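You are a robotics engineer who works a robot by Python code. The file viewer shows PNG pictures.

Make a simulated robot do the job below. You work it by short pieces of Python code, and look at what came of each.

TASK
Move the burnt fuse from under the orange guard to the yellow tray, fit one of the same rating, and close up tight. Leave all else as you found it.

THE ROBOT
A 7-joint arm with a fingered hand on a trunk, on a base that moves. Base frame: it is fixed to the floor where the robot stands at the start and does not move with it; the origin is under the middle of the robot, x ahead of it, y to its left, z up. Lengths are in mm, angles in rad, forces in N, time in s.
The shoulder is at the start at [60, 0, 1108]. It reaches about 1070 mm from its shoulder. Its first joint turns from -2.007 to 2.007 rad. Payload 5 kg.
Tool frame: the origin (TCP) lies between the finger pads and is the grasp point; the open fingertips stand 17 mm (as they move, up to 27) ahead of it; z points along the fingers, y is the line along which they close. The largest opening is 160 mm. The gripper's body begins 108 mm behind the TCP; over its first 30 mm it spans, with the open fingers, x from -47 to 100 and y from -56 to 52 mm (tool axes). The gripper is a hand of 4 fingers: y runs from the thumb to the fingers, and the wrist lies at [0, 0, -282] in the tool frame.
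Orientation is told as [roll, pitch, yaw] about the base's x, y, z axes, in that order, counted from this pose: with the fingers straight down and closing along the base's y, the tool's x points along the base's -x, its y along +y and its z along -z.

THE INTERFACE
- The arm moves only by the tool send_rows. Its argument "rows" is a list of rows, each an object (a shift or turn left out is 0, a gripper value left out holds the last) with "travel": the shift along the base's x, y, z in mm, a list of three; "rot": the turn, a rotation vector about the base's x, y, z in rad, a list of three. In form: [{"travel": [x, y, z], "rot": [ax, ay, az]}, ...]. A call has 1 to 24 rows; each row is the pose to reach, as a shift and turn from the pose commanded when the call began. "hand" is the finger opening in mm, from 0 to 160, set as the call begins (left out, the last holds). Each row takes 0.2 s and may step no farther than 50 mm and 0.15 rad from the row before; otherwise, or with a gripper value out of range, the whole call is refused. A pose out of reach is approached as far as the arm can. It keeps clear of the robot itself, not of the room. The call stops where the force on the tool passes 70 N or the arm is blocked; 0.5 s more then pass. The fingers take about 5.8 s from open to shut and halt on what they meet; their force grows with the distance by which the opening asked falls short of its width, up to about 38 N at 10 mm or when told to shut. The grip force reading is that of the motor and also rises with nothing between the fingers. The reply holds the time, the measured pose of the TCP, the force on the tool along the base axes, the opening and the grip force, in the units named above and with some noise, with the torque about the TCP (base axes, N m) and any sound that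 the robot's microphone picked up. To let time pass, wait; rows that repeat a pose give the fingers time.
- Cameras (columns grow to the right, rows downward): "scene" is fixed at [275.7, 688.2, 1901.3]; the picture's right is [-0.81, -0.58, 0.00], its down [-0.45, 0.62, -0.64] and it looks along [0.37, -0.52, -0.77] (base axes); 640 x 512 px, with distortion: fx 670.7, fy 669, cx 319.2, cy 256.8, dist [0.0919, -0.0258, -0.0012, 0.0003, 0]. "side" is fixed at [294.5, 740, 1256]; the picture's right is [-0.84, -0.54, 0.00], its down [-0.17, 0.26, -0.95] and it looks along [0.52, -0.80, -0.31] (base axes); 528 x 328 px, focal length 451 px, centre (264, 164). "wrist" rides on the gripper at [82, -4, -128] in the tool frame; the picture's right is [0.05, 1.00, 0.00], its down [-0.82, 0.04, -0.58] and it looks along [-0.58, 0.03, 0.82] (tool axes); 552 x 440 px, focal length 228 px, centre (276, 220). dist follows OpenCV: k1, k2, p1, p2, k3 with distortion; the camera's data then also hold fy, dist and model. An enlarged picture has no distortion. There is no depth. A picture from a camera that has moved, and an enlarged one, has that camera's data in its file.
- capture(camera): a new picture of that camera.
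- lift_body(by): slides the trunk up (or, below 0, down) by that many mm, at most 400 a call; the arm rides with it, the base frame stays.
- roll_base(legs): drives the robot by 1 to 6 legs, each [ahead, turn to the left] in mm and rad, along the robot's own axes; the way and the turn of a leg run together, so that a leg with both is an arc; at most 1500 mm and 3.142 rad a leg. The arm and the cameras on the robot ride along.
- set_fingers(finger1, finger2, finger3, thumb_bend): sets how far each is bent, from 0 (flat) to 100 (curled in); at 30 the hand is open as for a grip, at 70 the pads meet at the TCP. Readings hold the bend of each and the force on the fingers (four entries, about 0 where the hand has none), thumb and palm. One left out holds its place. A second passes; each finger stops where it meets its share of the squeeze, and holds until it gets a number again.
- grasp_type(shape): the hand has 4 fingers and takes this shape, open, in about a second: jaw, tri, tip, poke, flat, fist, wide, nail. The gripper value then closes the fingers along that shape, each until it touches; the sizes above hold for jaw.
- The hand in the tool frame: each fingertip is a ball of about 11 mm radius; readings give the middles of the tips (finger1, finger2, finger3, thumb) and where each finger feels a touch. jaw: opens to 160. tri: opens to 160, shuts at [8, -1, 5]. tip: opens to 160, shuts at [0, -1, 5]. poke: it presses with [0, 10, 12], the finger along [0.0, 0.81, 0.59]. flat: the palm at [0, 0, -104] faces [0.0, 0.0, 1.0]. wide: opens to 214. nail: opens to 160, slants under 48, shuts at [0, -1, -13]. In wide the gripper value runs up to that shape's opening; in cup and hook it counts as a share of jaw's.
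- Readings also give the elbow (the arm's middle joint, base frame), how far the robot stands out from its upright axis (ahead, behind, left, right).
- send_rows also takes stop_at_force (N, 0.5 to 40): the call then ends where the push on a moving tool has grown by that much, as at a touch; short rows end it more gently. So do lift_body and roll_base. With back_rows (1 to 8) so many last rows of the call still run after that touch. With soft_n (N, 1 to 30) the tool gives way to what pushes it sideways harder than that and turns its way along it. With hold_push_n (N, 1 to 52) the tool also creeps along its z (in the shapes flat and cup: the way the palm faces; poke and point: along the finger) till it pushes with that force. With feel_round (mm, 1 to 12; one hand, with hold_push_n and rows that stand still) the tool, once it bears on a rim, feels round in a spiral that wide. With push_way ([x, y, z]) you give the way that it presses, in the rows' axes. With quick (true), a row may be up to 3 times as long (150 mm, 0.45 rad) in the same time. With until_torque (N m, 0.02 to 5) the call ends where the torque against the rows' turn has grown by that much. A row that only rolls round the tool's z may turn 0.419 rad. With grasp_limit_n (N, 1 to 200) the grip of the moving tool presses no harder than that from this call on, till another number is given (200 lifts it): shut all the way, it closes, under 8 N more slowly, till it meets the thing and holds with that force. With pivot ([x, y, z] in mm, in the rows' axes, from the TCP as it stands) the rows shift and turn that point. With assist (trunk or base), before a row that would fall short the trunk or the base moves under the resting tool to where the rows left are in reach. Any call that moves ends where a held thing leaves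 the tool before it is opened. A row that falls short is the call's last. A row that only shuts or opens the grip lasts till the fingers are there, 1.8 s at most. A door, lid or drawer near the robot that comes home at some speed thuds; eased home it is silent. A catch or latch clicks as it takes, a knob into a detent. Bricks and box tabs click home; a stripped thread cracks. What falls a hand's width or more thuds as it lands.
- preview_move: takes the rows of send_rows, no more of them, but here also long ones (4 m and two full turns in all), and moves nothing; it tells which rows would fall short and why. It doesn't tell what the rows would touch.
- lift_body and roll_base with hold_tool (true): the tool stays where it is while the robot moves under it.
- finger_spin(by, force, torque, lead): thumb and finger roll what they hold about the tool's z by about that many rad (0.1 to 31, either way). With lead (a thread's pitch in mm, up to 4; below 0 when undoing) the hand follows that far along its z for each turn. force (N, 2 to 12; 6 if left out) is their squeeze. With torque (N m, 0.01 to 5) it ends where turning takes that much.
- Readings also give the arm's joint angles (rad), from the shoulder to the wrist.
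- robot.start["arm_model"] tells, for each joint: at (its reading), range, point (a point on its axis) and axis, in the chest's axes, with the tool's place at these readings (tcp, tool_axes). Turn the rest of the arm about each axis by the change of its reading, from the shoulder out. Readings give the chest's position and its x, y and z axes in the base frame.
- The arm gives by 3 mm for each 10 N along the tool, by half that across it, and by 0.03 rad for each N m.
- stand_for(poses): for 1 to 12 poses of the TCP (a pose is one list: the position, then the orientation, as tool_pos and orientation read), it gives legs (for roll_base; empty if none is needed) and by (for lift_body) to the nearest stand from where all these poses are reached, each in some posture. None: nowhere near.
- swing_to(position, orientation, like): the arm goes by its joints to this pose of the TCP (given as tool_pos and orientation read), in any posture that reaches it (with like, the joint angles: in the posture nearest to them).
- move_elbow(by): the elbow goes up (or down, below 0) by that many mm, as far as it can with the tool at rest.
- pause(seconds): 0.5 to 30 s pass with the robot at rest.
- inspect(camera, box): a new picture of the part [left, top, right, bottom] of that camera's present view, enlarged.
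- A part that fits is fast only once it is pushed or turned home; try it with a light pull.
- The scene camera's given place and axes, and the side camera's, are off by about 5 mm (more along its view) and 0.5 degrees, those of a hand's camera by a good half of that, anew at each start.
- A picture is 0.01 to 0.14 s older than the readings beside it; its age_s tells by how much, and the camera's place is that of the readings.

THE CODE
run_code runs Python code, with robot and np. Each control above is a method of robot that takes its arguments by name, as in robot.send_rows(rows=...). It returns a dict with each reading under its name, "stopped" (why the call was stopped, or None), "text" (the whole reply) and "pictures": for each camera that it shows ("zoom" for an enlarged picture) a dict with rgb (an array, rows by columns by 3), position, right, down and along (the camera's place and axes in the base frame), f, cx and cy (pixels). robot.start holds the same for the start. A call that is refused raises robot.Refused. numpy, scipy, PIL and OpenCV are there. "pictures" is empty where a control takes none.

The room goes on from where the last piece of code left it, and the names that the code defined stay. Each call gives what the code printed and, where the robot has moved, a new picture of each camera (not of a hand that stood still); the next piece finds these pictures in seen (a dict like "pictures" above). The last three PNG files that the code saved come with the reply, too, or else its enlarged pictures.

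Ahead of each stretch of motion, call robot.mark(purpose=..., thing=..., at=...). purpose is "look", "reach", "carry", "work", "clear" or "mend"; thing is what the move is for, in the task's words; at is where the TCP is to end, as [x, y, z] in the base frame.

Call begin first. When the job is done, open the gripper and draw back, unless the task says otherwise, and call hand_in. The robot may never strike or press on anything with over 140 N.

Request:
begin()

```text
The code runs in /workdir/runs/start0.
t: 0.0
tool_pos: [522.0, -155.8, 1103.0]
orientation: [0.0, 0.001, 0.0]
contact_force: [-0.8, 0.1, 0.6]
ft_torque: [0.01, -0.01, -0.02]
width: 160.3
grip_force: 0.1
shape: jaw
bend: [30.0, 30.0, 30.0, 30.0]
finger forces: [0.0, 0.0, 0.1, 0.1, 0.0, 0.1]
fingertips: [[30.2, 90.1, 7.4], [-0.8, 89.5, 7.2], [-29.6, 89.8, 7.3], [0.4, -92.2, 4.0]]
joint angles: [0.314, 0.171, -0.012, 1.749, -0.414, 1.447, -2.314]
elbow: [160.5, -32.8, 1480.2]
trunk travel left (down, up): [-717.0, 273.0]
robot x, y, heading: [-2.6, -1.3, -0.0]
stands out: [589.0, 302.0, 345.0, 345.0]
chest position: [-0.8, 0.7, 1107.5]
chest axes: [[1.0, 0.0, 0.0], [0.0, 1.0, 0.0], [0.0, 0.0, 1.0]]
at 0 s; pictures: scene, wrist, side
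```

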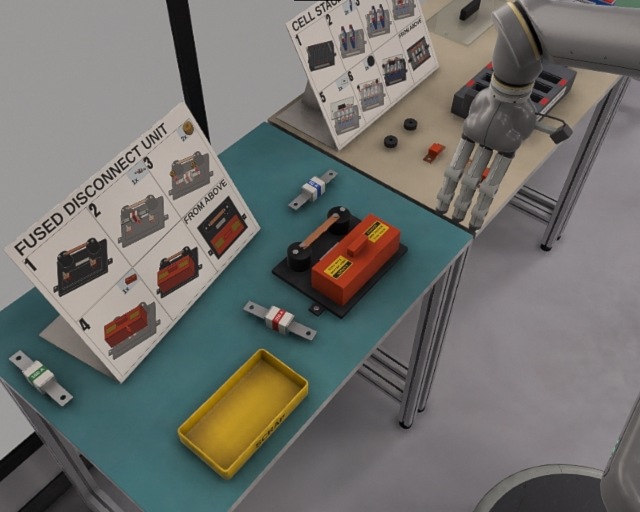

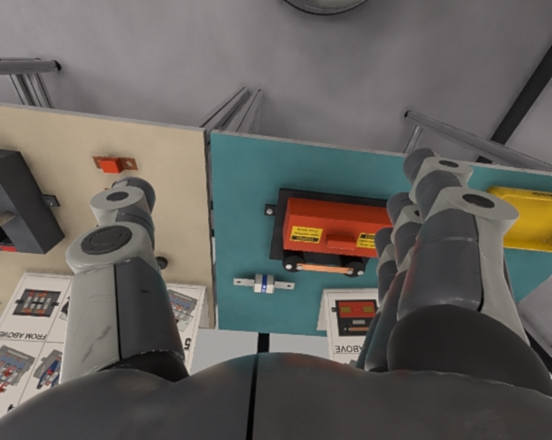

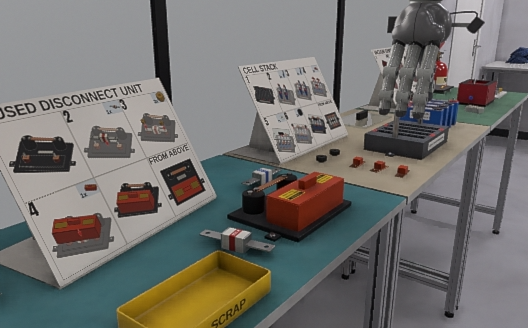

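```python
from PIL import Image
import os
def sv(p,name,scale=1):
    im=Image.fromarray(p['rgb'])
    if scale!=1: im=im.resize((int(im.width*scale),int(im.height*scale)),Image.LANCZOS)
    im.save(name)
print(robot.start.keys())
print(robot.start['arm_model'])
for k,p in robot.start['pictures'].items():
    print(k,{a:b for a,b in p.items() if a!='rgb'})
r=robot.inspect(camera='scene',box=[0,95,270,385]); sv(r['pictures']['zoom'],'a.png'); print(r['pictures']['zoom']['rgb'].shape)
r=robot.inspect(camera='scene',box=[260,180,420,330]); sv(r['pictures']['zoom'],'b.png')
r=robot.inspect(camera='side',box=[0,70,225,290]); sv(r['pictures']['zoom'],'c.png')
print(r['text'])
```

```text
dict_keys(['stopped', 'text', 't', 'tool_pos', 'orientation', 'contact_force', 'ft_torque', 'width', 'grip_force', 'shape', 'bend', 'finger forces', 'fingertips', 'joint angles', 'elbow', 'trunk travel left (down, up)', 'robot x, y, heading', 'stands out', 'chest position', 'chest axes', 'pictures', 'arm_model'])
{'at': [0.31433, 0.17122, -0.01204, 1.74917, -0.41399, 1.44723, -2.31361], 'range': [[-1.95477, 1.95477], [-0.31416, 2.70526], [-2.56563, 2.56563], [0.03491, 2.56563], [-2.86234, 2.86234], [-2.86234, 2.86234], [-3.00197, 3.00197]], 'point': [[60.0, 0.0, -99.9], [60.0, 0.0, 0.1], [78.7, -6.1, 114.4], [159.5, -32.9, 374.6], [284.3, -75.1, 368.6], [522.2, -155.8, 277.1], [522.2, -155.8, 207.1]], 'axis': [[0.0, 0.0, -1.0], [0.3091, 0.951, 0.0], [0.162, -0.0527, 0.9854], [0.3204, 0.9473, -0.002], [0.8898, -0.3017, -0.3425], [0.5858, 0.6377, -0.5002], [0.0001, -0.0002, -1.0]], 'slides': [False, False, False, False, False, False, False], 'tcp': [522.2, -155.8, -4.7], 'tool_axes': [[-1.0, 0.0, -0.0001], [0.0, 1.0, -0.0002], [0.0001, -0.0002, -1.0]]}
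scene {'position': array([ 275.7,  688.2, 1901.3]), 'right': array([-0.8135, -0.5815,  0.    ]), 'down': array([-0.4454,  0.623 , -0.643 ]), 'along': array([ 0.3739, -0.5231, -0.7658]), 'f': 670.7, 'cx': 319.2, 'cy': 256.8, 'fy': 669.0, 'dist': array([ 0.0919, -0.0258, -0.0012,  0.0003,  0.    ]), 'model': 'radial', 'age_s': 0.041}
wrist {'position': array([ 441.3, -161.1, 1230.8]), 'right': array([-0.0512,  0.9987, -0.    ]), 'down': array([0.8159, 0.0419, 0.5767]), 'along': array([ 0.5759,  0.0296, -0.817 ]), 'f': 228.3, 'cx': 276.0, 'cy': 220.0, 'age_s': 0.038}
side {'position': array([ 294.5,  740. , 1256. ]), 'right': array([-0.8397, -0.5431,  0.    ]), 'down': array([-0.1669,  0.2581, -0.9516]), 'along': array([ 0.5168, -0.799 , -0.3074]), 'f': 450.6, 'cx': 264.0, 'cy': 164.0, 'age_s': 0.048}
(512, 640, 3)
1.49 times; it has an f, cx and cy of its own
at 0 s; pictures: a.png, b.png, c.png
```

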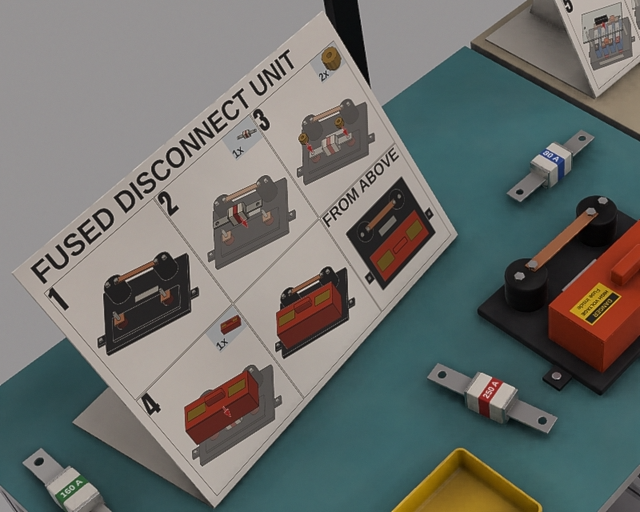

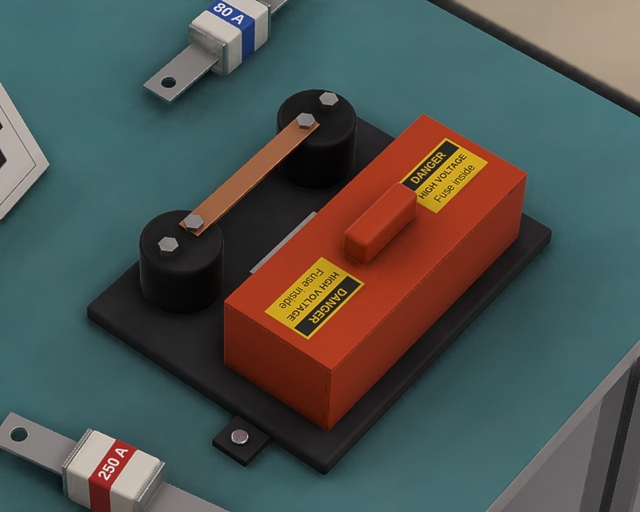

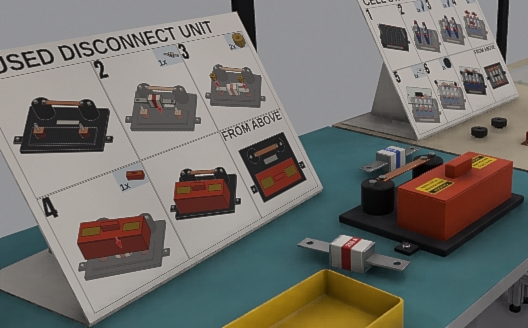

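```python
def Z(cam,box,name,scale=1):
    r=robot.inspect(camera=cam,box=box); p=r['pictures']['zoom']; sv(p,name,scale); return p
a=Z('scene',[130,110,230,205],'a.png',1.5)
b=Z('side',[75,85,185,165],'b.png',2)
c=Z('side',[5,125,85,180],'c.png',2)
```

```text
at 0 s; pictures: a.png, b.png, c.png
```

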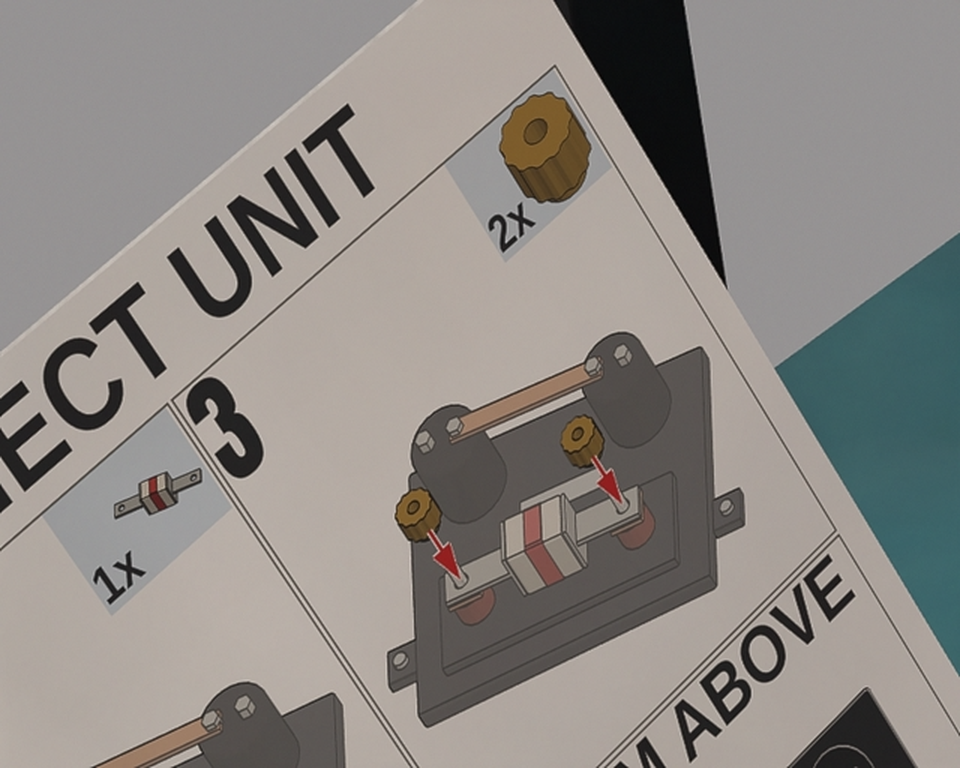

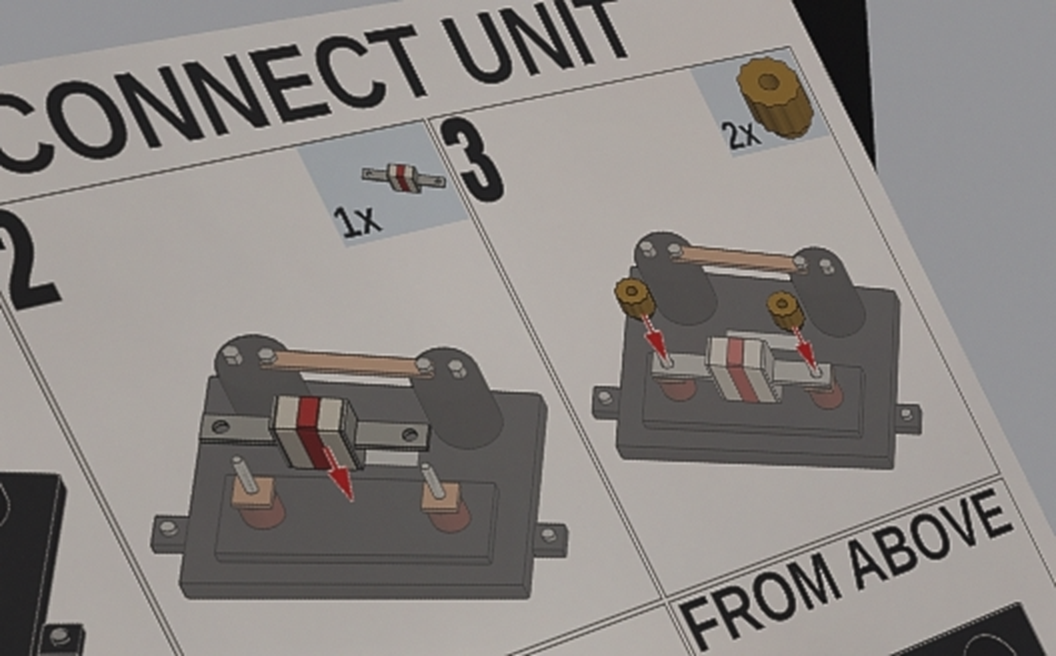

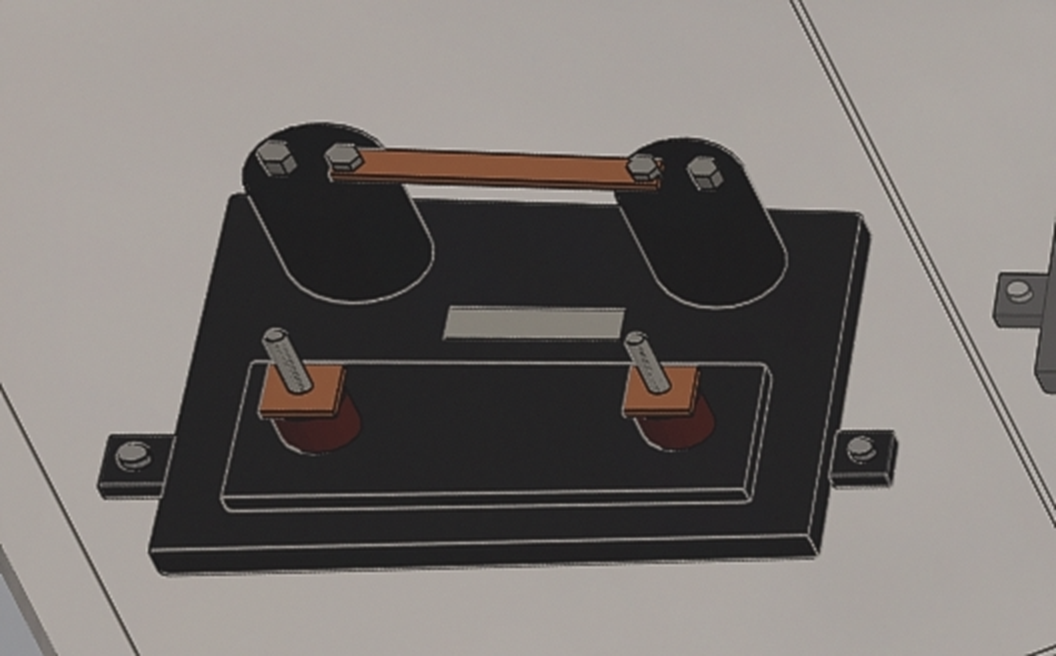

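```python
import cv2
from scipy.spatial.transform import Rotation as Rot
from scipy.optimize import least_squares
def ray(p,u,v):
    if 'dist' in p and p.get('dist') is not None:
        K=np.array([[p['f'],0,p['cx']],[0,p.get('fy',p['f']),p['cy']],[0,0,1]])
        x,y=cv2.undistortPoints(np.array([[[u,v]]],float),K,np.array(p['dist']))[0,0]
    else:
        x=(u-p['cx'])/p['f']; y=(v-p['cy'])/p.get('fy',p['f'])
    d=x*np.array(p['right'])+y*np.array(p['down'])+np.array(p['along'])
    return np.array(p['position'],float),d/np.linalg.norm(d)
def onz(p,u,v,z):
    o,d=ray(p,u,v); return o+d*(z-o[2])/d[2]
def tri(*obs):
    A=np.zeros((3,3));b=np.zeros(3);rs=[]
    for p,u,v in obs:
        o,d=ray(p,u,v);M=np.eye(3)-np.outer(d,d);A+=M;b+=M@o;rs.append((o,M))
    X=np.linalg.solve(A,b)
    return X.round(1),[round(float(np.linalg.norm(M@(X-o))),1) for o,M in rs]
def proj(p,X):
    d=np.array(X,float)-p['position'];z=d@p['along'];x=d@p['right']/z;y=d@p['down']/z
    if 'dist' in p:
        k1,k2,p1,p2,k3=p['dist'];r2=x*x+y*y;s=1+k1*r2+k2*r2**2+k3*r2**3
        x,y=x*s+2*p1*x*y+p2*(r2+2*x*x),y*s+p1*(r2+2*y*y)+2*p2*x*y
    return np.array([p['cx']+p['f']*x,p['cy']+p.get('fy',p['f'])*y])
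np.set_printoptions(suppress=True,precision=3,linewidth=160)
sA=Z('scene',[260,190,420,330],'a.png',2)
dA=Z('side',[220,160,360,250],'b.png',2)
wA=Z('wrist',[225,170,395,305],'c.png',2)
for p in (sA,dA,wA): print({a:b for a,b in p.items() if a!='rgb'},p['rgb'].shape)
```

```text
{'position': array([ 275.7,  688.2, 1901.3]), 'right': array([-0.814, -0.582,  0.   ]), 'down': array([-0.445,  0.623, -0.643]), 'along': array([ 0.374, -0.523, -0.766]), 'f': 2449.5, 'cx': 244.3, 'cy': 244.1, 'age_s': 0.041} (512, 640, 3)
{'position': array([ 294.5,  740. , 1256. ]), 'right': array([-0.84 , -0.543,  0.   ]), 'down': array([-0.167,  0.258, -0.952]), 'along': array([ 0.517, -0.799, -0.307]), 'f': 1642.1, 'cx': 169.2, 'cy': 14.6, 'age_s': 0.048} (328, 528, 3)
{'position': array([ 441.3, -161.1, 1230.8]), 'right': array([-0.051,  0.999, -0.   ]), 'down': array([0.816, 0.042, 0.577]), 'along': array([ 0.576,  0.03 , -0.817]), 'f': 741.5, 'cx': 165.6, 'cy': 163.2, 'age_s': 0.038} (440, 552, 3)
at 0 s; pictures: a.png, b.png, c.png
```

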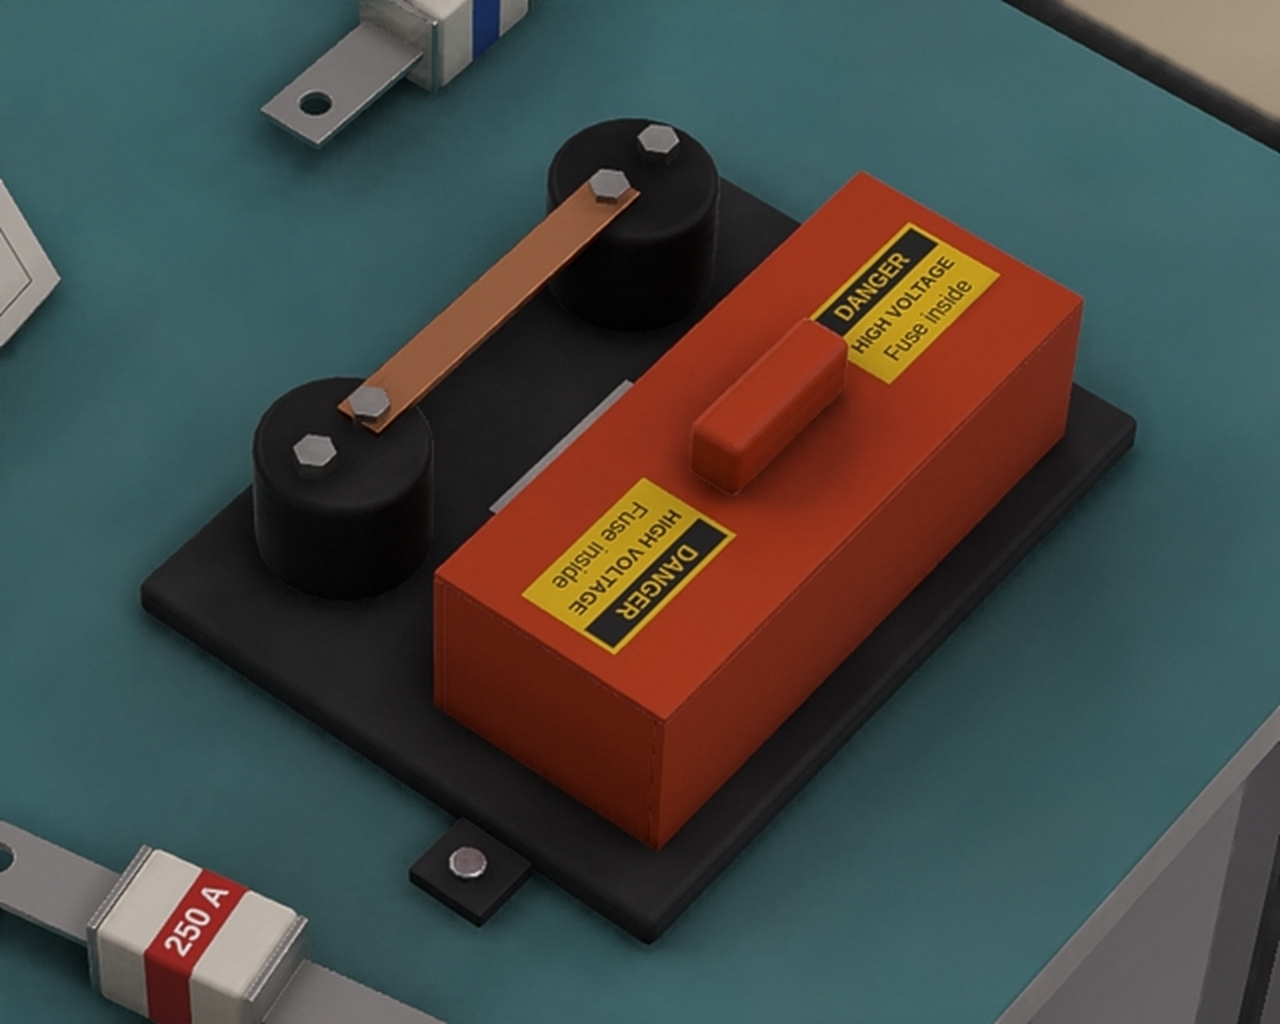

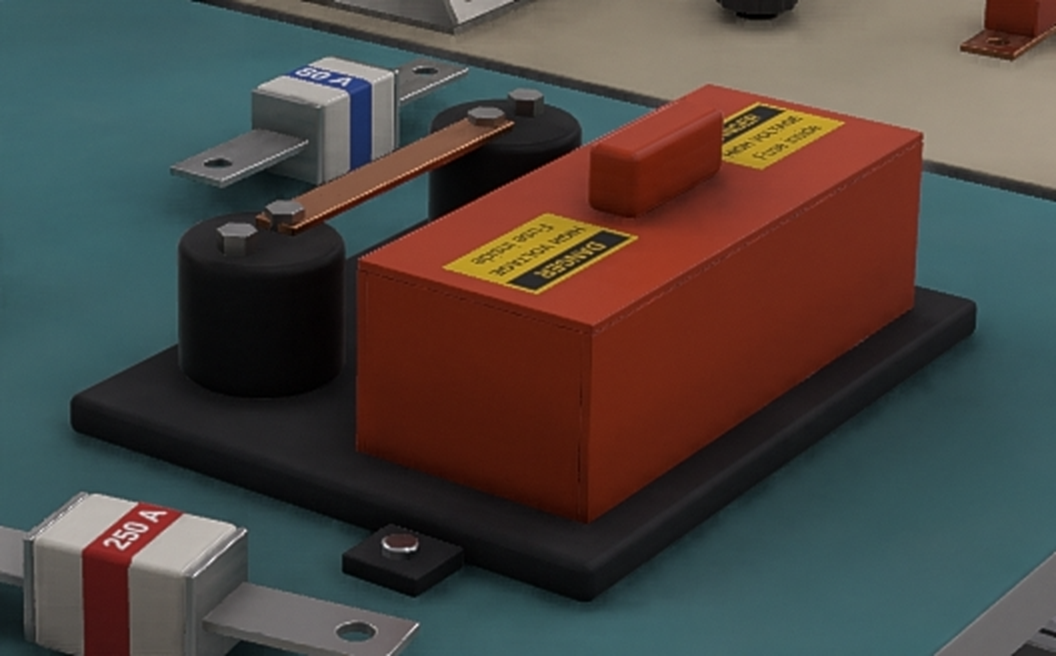

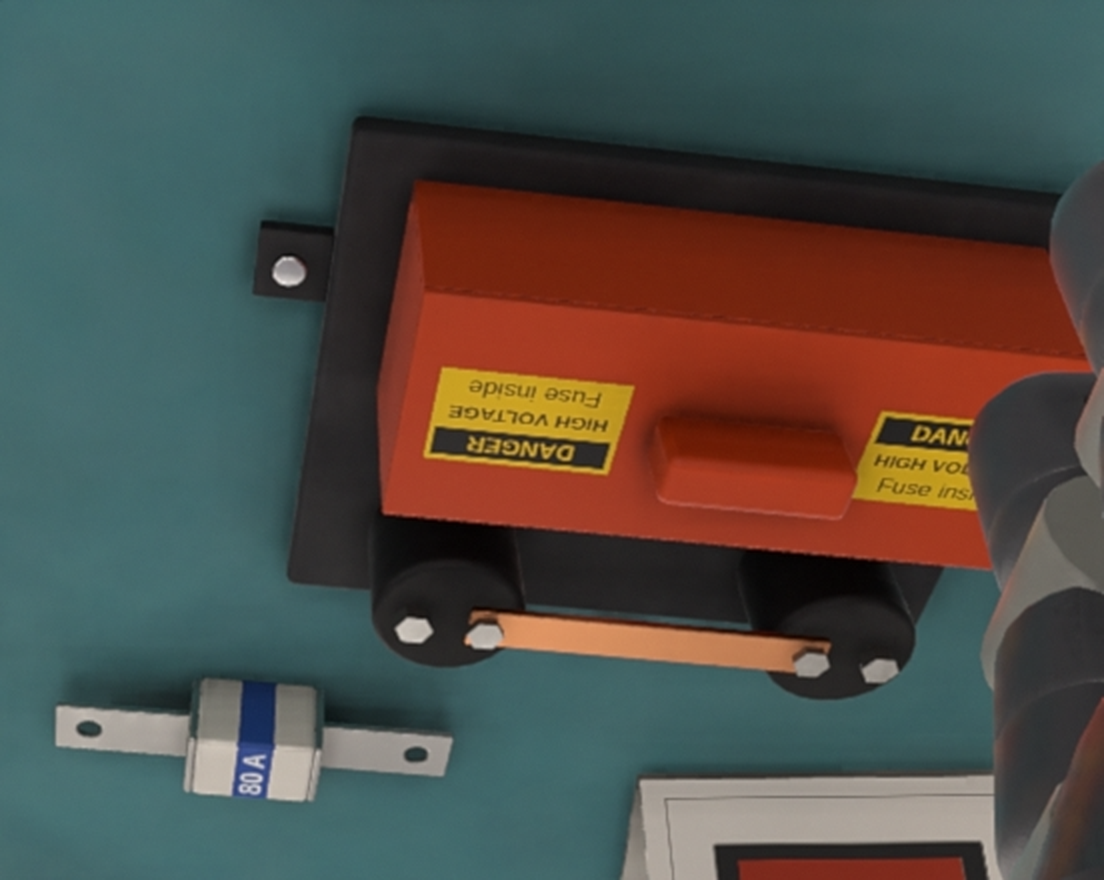

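```python
F={ # scene, side, wrist (2x px)
'boltR_out':((657,140),(526,96),(413,630)),
'boltR_in':((609,183),(485,115),(485,636)),
'boltL_in':((370,401),(285,208),(812,664)),
'boltL_out':((314,449),(237,232),(880,671)),
'g_top_farR':((863,171),(708,85),(383,514)),
'g_top_nearR':((1083,299),(922,132),(427,292)),
'g_top_nearL':((666,719),(594,326),None),
'g_top_farL':((436,571),(358,260),None),
'g_bot_nearR':((1064,436),(914,307),(415,182)),
'g_bot_nearL':((659,849),(589,522),None),
'g_bot_farL':((435,703),(358,447),None),
'blue_holeL':((316,103),(217,163),(416,754)),
'blue_holeR':(None,(425,70),(89,729)),
'lugL':((467,861),(400,541),None),
'lab1':((909,223),(762,103),(424,457)),
'lab2':((1000,275),(846,122),(442,367)),
'lab3':((890,383),(765,169),(635,385)),
}
for k,v in F.items():
    obs=[(p,q[0]/2,q[1]/2) for p,q in zip((sA,dA,wA),v) if q]
    print(k,*tri(*obs), '| s+d', tri(*obs[:2])[0] if len(obs)==3 else '', '| s+w', tri(obs[0],obs[2]) if len(obs)==3 else '')
```

```text
boltR_out [ 785.1 -118.8  913. ] [8.4, 5.5, 5.0] | s+d [ 786.7 -118.9  915.1] | s+w (array([ 792.6, -119.2,  905.7]), [5.2, 5.2])
boltR_in [786.6 -96.4 913.2] [8.1, 5.0, 5.2] | s+d [789.  -97.9 914.3] | s+w (array([793. , -96.4, 907.1]), [5.5, 5.5])
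boltL_in [792.4   7.3 914.5] [8.0, 4.9, 5.1] | s+d [795.3   5.3 915. ] | s+w (array([797.7,   8.7, 909.8]), [5.5, 5.5])
boltL_out [794.3  29.4 914.3] [8.2, 5.1, 4.9] | s+d [797.7  26.7 914.1] | s+w (array([799.5,  31.1, 910.1]), [5.5, 5.5])
g_top_farR [ 727.1 -132.5  923.9] [7.8, 4.6, 4.8] | s+d [ 729.  -133.   925.4] | s+w (array([ 733.1, -133.2,  917.5]), [5.2, 5.2])
g_top_nearR [ 652.4 -126.5  924.5] [8.5, 4.1, 5.7] | s+d [ 654.6 -126.2  926.5] | s+w (array([ 657.2, -127.2,  918.2]), [6.3, 6.3])
g_top_nearL [666.6  55.1 925.8] [5.9, 5.9] | s+d  | s+w 
g_top_farL [741.8  49.4 925.4] [5.8, 5.8] | s+d  | s+w 
g_bot_nearR [ 652.2 -126.7  868.5] [8.6, 4.4, 5.3] | s+d [ 654.2 -125.9  870.5] | s+w (array([ 656.9, -127.4,  861.8]), [6.3, 6.3])
g_bot_nearL [666.6  55.3 870.5] [6.1, 6.1] | s+d  | s+w 
g_bot_farL [741.7  50.1 870.6] [6.2, 6.2] | s+d  | s+w 
blue_holeL [ 896.9 -106.8  871.2] [8.2, 5.4, 5.7] | s+d [ 899.2 -107.8  873.1] | s+w (array([ 905.1, -107. ,  863.7]), [5.3, 5.3])
blue_holeR [ 881.1 -227.4  873.2] [2.2, 2.2] | s+d  | s+w 
lugL [706.7  84.4 866.2] [6.1, 6.1] | s+d  | s+w 
lab1 [ 704.9 -122.8  925.1] [8.8, 5.4, 4.9] | s+d [ 706.7 -122.9  926.9] | s+w (array([ 711.4, -123.3,  918.1]), [5.7, 5.7])
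lab2 [ 674.9 -120.7  925.1] [8.5, 4.5, 5.5] | s+d [ 676.9 -120.3  927.1] | s+w (array([ 680.3, -121.2,  918.5]), [6.1, 6.1])
lab3 [677.5 -70.  925.7] [8.8, 4.8, 5.3] | s+d [680.  -70.9 926.9] | s+w (array([682.4, -69.5, 920.5]), [6.3, 6.3])
at 0 s; pictures: none, as the robot has not moved
```

```python
def projN(p,X):
    d=X-np.array(p['position']);z=d@p['along'];x=d@p['right']/z;y=d@p['down']/z
    if 'dist' in p:
        k1,k2,p1,p2,k3=p['dist'];r2=x*x+y*y;s=1+k1*r2+k2*r2**2+k3*r2**3
        x,y=x*s+2*p1*x*y+p2*(r2+2*x*x),y*s+p1*(r2+2*y*y)+2*p2*x*y
    return p['cx']+p['f']*x,p['cy']+p.get('fy',p['f'])*y
def ortho(p,z,x0,x1,y0,y1,s,name,grid=50):
    xs=np.arange(x1,x0,-1/s);ys=np.arange(y1,y0,-1/s)
    Y,X=np.meshgrid(ys,xs);P=np.stack([X,Y,np.full_like(X,z)],-1)
    u,v=projN(p,P);im=cv2.remap(p['rgb'],(u-.5).astype('f4'),(v-.5).astype('f4'),cv2.INTER_CUBIC).copy()
    ov=im.copy()
    for x in np.arange(np.ceil(x0/grid)*grid,x1,grid):
        r=int(round((x1-x)*s));cv2.line(ov,(0,r),(im.shape[1],r),(255,255,255),1)
    for y in np.arange(np.ceil(y0/grid)*grid,y1,grid):
        c=int(round((y1-y)*s));cv2.line(ov,(c,0),(c,im.shape[0]),(255,255,255),1)
    im=cv2.addWeighted(im,.75,ov,.25,0)
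    for x in np.arange(np.ceil(x0/grid)*grid,x1,grid): cv2.putText(im,str(int(x)),(2,int((x1-x)*s)-2),0,.4,(255,255,0),1)
    for y in np.arange(np.ceil(y0/grid)*grid,y1,grid): cv2.putText(im,str(int(y)),(int((y1-y)*s)+2,12),0,.4,(255,255,0),1)
    Image.fromarray(im).save(name)
S0=robot.start['pictures']
ortho(S0['scene'],853,500,1150,-400,650,1.2,'a.png')
sH=Z('scene',[420,70,590,240],'b.png',2)
dH=Z('side',[360,0,500,145],'c.png',2)
```

```text
at 0 s; pictures: a.png, b.png, c.png
```

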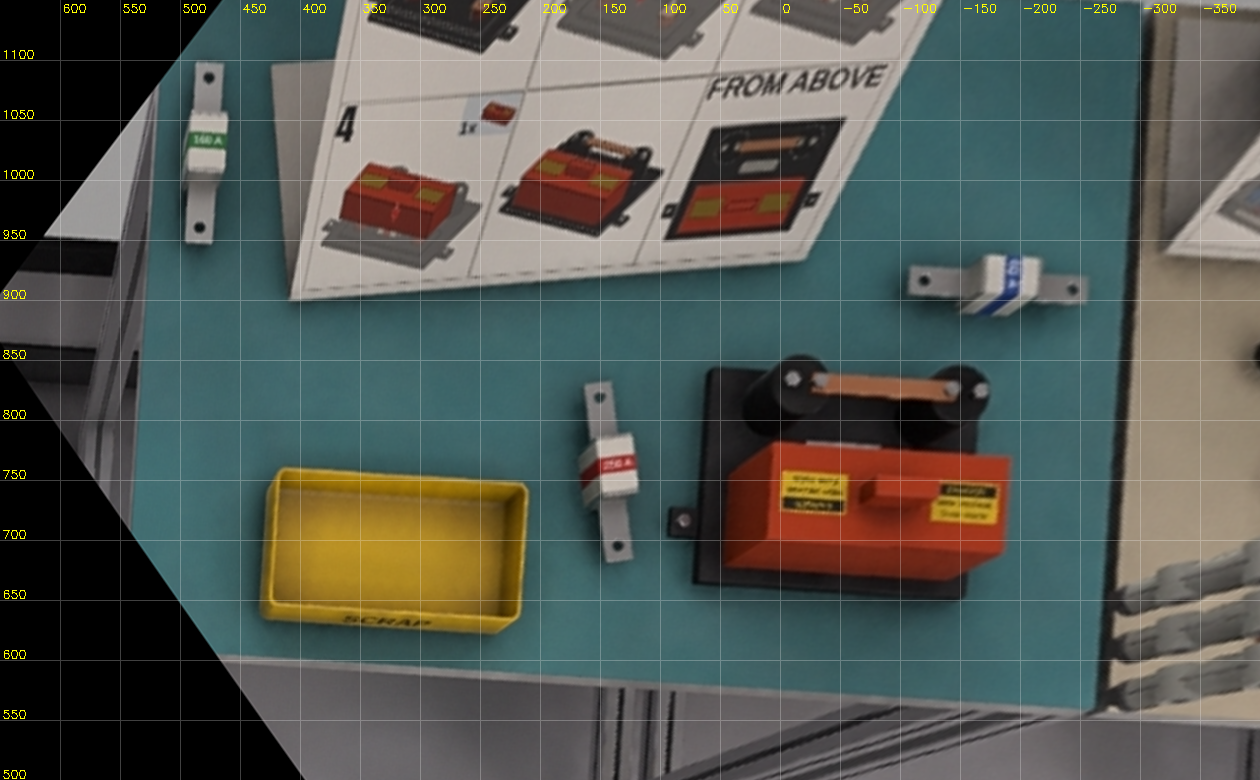

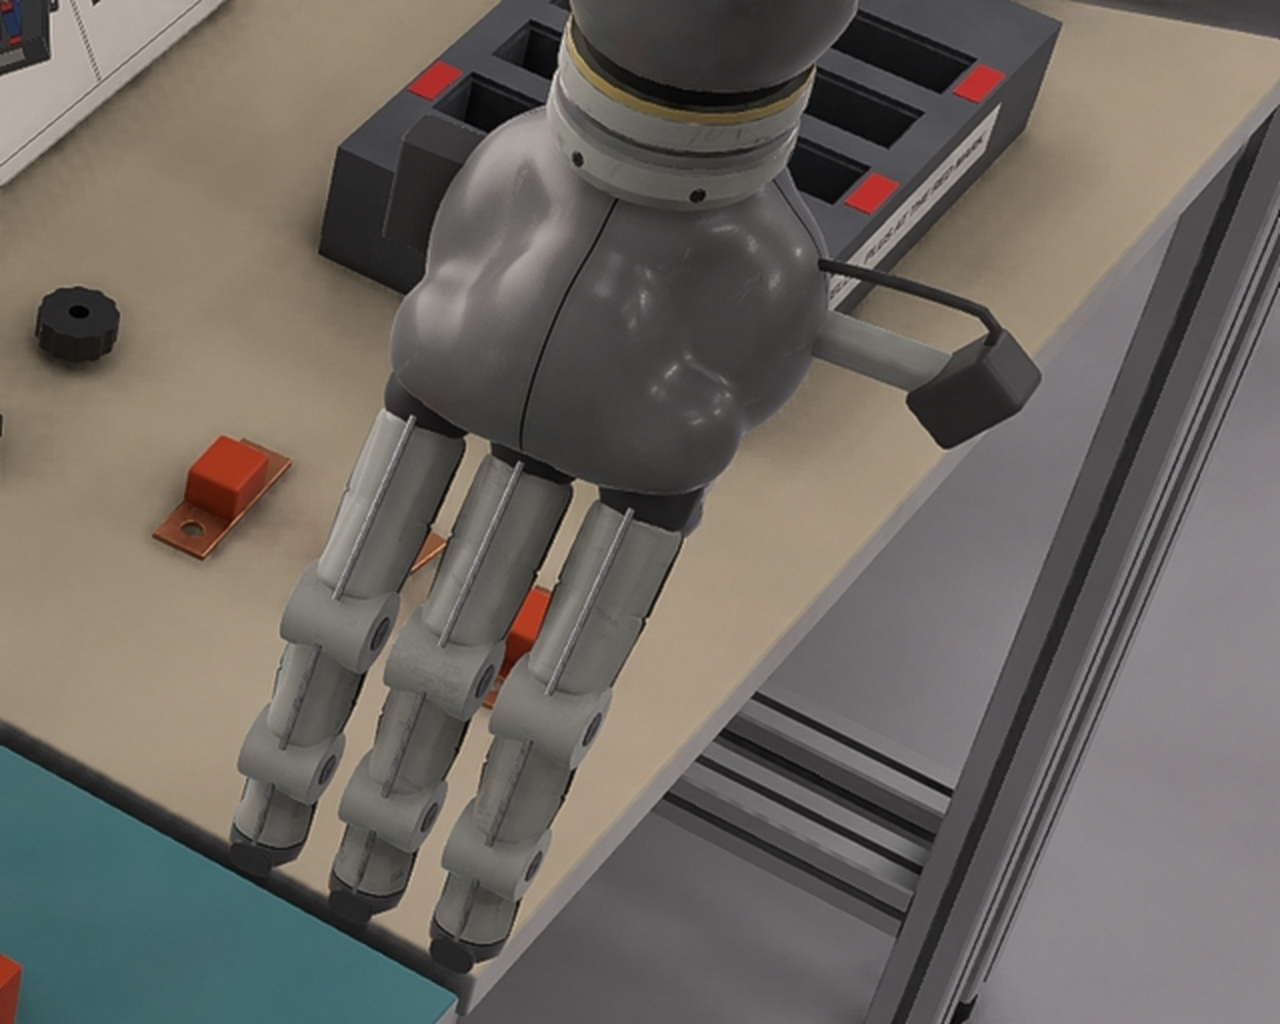

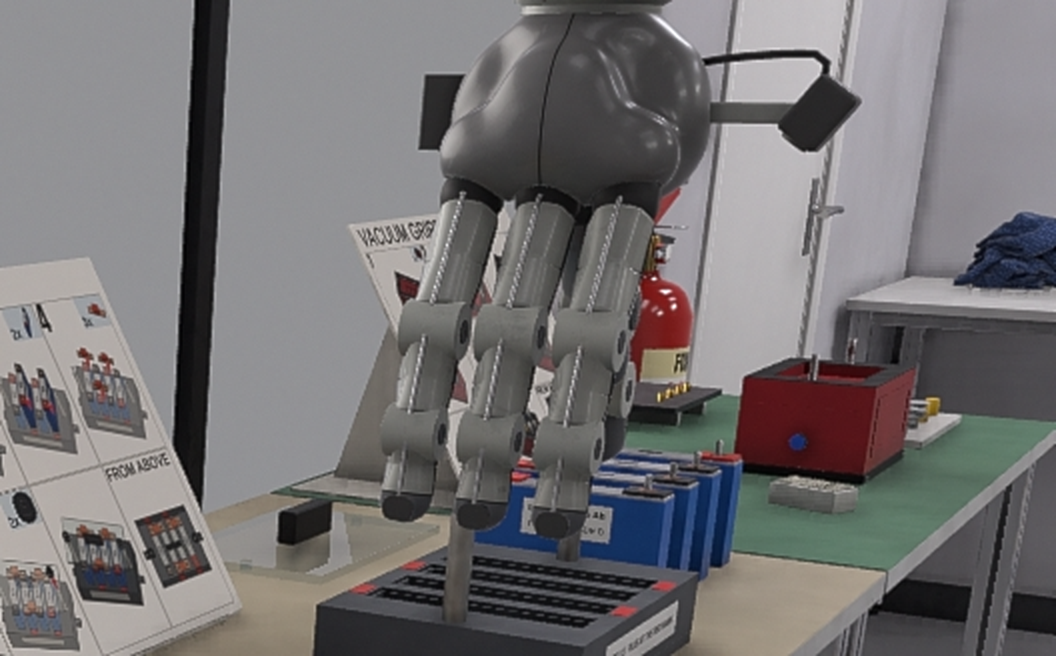

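```python
R0=np.diag([-1.,1,-1])
last=robot.start
def Rof(o): return Rot.from_euler('xyz',o)
def show(r,extra=()):
    global last
    last=r
    print('t',r['t'],'stop',r['stopped'],'pos',r['tool_pos'],'ori',r['orientation'],'F',r['contact_force'],'T',r['ft_torque'],'w',r['width'],'g',r['grip_force'])
    print('  tips',r['fingertips'],'ff',r['finger forces'],'q',r['joint angles'])
    known=set(robot.start.keys())
    for k in r:
        if k not in known: print('  ',k,r[k])
    return r
cmdP=np.array([522.2,-155.8,1103.2]); cmdR=Rot.identity()
def sync():
    global cmdP,cmdR
    cmdP=np.array(last['tool_pos'],float); cmdR=Rof(last['orientation'])
def path_pts(P,rad=40):
    P=[np.array(p,float) for p in P];out=[P[0]]
    for i in range(1,len(P)-1):
        a,b,c=P[i-1],P[i],P[i+1]
        la=np.linalg.norm(b-a);lc=np.linalg.norm(c-b)
        r1=min(rad,la*.5);r2=min(rad,lc*.5)
        s=b+(a-b)*r1/la;e=b+(c-b)*r2/lc
        for t in np.linspace(0,1,12): out.append((1-t)**2*s+2*t*(1-t)*b+t*t*e)
    out.append(P[-1]);return np.array(out)
def mkrows(wps,ori=None,step=42,rstep=.13,rad=40,rspan=(0,1),nmin=2):
    pts=path_pts([cmdP]+list(wps),rad)
    s=np.r_[0,np.cumsum(np.linalg.norm(np.diff(pts,axis=0),axis=1))];L=max(s[-1],1e-6)
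    rv=np.zeros(3) if ori is None else (Rof(ori)*cmdR.inv()).as_rotvec()
    for n in range(nmin,25):
        t=np.linspace(0,1,201);v=np.minimum(1,np.minimum(t,1-t)/min(.5,2.0/n)+.15);c=np.r_[0,np.cumsum((v[1:]+v[:-1])/2)];c/=c[-1]
        u=np.interp(np.arange(0,n+1)/n,t,c)
        Q=np.stack([np.interp(u*L,s,pts[:,k]) for k in range(3)],1)
        w=np.clip((u-rspan[0])/(rspan[1]-rspan[0]),0,1)
        if np.linalg.norm(np.diff(Q,axis=0),axis=1).max()<=step and np.diff(w).max()*np.linalg.norm(rv)<=rstep: break
    return [{'travel':(Q[i]-cmdP).tolist(),'rot':(rv*w[i]).tolist()} for i in range(1,n+1)]
def go(wps,ori=None,step=42,rstep=.13,rad=40,rspan=(0,1),hold=0,nmin=2,**kw):
    global cmdP,cmdR
    rows=mkrows(wps,ori,step,rstep,rad,rspan,nmin); rows+= [rows[-1]]*hold
    r=show(robot.send_rows(rows=rows,**kw))
    if r['stopped'] or 'hold_push_n' in kw or 'soft_n' in kw: sync()
    else:
        cmdP=np.array(wps[-1],float)
        if ori is not None: cmdR=Rof(ori)
    return r
YU=-np.pi/2-0.066
rows=mkrows([[697,-39,1010]],[0,0,YU]);print(len(rows))
print(robot.preview_move(rows=rows)['text'])
robot.mark(purpose='reach',thing='orange guard',at=[697,-39,942])
show(robot.grasp_type(shape='tri'))
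r=go([[697,-45,1010]],[0,0,YU],hand=50)
```

```text
15
every row is in reach
fingertips at the last pose, as now bent (base frame): [[789.0, -15.0, 1003.0], [787.0, -45.0, 1003.0], [785.0, -75.0, 1003.0], [605.0, -33.0, 1006.0]]
t 0.9 stop None pos [522.0, -155.8, 1103.0] ori [0.0, 0.001, 0.0] F [0.2, 0.1, 1.0] T [-0.02, 0.02, 0.02] w 160.3 g 0.2
  tips [[30.2, 90.1, 7.4], [-0.8, 89.5, 7.2], [-30.9, 122.4, -14.2], [0.2, -93.3, 3.7]] ff [0.1, 0.1, 0.1, 0.0, 0.0, 0.0] q [0.314, 0.171, -0.012, 1.749, -0.414, 1.447, -2.314]
t 4.4 stop None pos [697.6, -44.8, 1010.6] ori [0.001, -0.003, -1.638] F [-1.1, -0.2, -0.8] T [0.01, 0.01, 0.02] w 50.7 g 0.0
  tips [[29.5, 35.4, 5.4], [0.1, 35.1, 5.8], [-30.0, 122.9, -13.3], [-0.7, -36.8, 4.3]] ff [0.0, 0.0, 0.1, 0.0, 0.1, 0.1] q [-0.052, 0.63, -0.188, 1.323, -0.29, 1.419, -0.482]
   joints allow a turn about the tool's z of [4.887, -2.793]
at 4 s; pictures: scene, wrist, side
```

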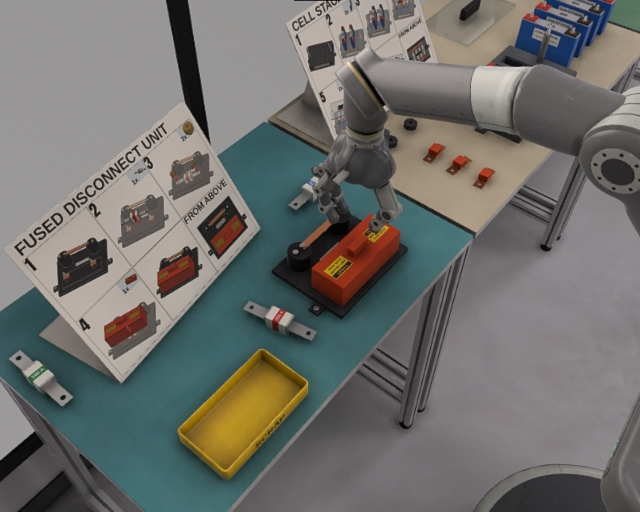

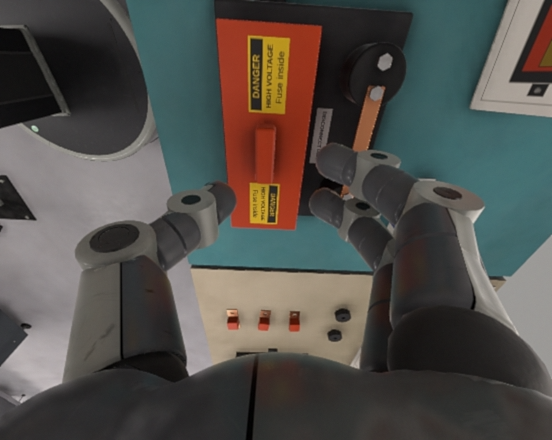

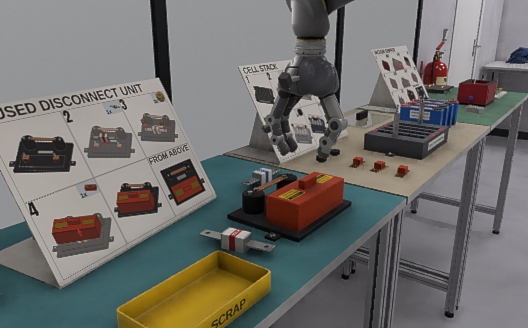

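```python
rB=last
wB=Z('wrist',[170,0,470,240],'a.png',2.5)
dB=Z('side',[250,70,370,175],'b.png',2)
sB=Z('scene',[300,130,420,250],'c.png',1.5)
print(last['text'])
print({a:b for a,b in wB.items() if a!='rgb'})
```

```text
t: 4.4
tool_pos: [697.6, -44.8, 1010.6]
orientation: [0.001, -0.003, -1.638]
contact_force: [-1.1, -0.2, -0.8]
ft_torque: [0.01, 0.01, 0.02]
width: 50.7
grip_force: 0.0
shape: tri
bend: [58.0, 58.0, 2.0, 57.0]
finger forces: [0.0, 0.0, 0.1, 0.0, 0.1, 0.1]
fingertips: [[29.5, 35.4, 5.4], [0.1, 35.1, 5.8], [-30.0, 122.9, -13.3], [-0.7, -36.8, 4.3]]
joint angles: [-0.052, 0.63, -0.188, 1.323, -0.29, 1.419, -0.482]
elbow: [318.6, 5.0, 1396.9]
joints allow a turn about the tool's z of: [4.887, -2.793]
trunk travel left (down, up): [-717.0, 273.0]
robot x, y, heading: [-2.6, -1.3, -0.0]
stands out: [833.0, 302.0, 345.0, 345.0]
chest position: [-0.8, 0.6, 1107.5]
chest axes: [[1.0, 0.0, 0.0], [0.0, 1.0, 0.0001], [0.0, -0.0001, 1.0]]
{'position': array([ 699. ,   36.4, 1137. ]), 'right': array([ 1.   , -0.017,  0.001]), 'down': array([-0.014, -0.814,  0.581]), 'along': array([-0.009, -0.58 , -0.814]), 'f': 418.6, 'cx': 195.3, 'cy': 403.3, 'age_s': 0.048}
at 4 s; pictures: a.png, b.png, c.png
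```

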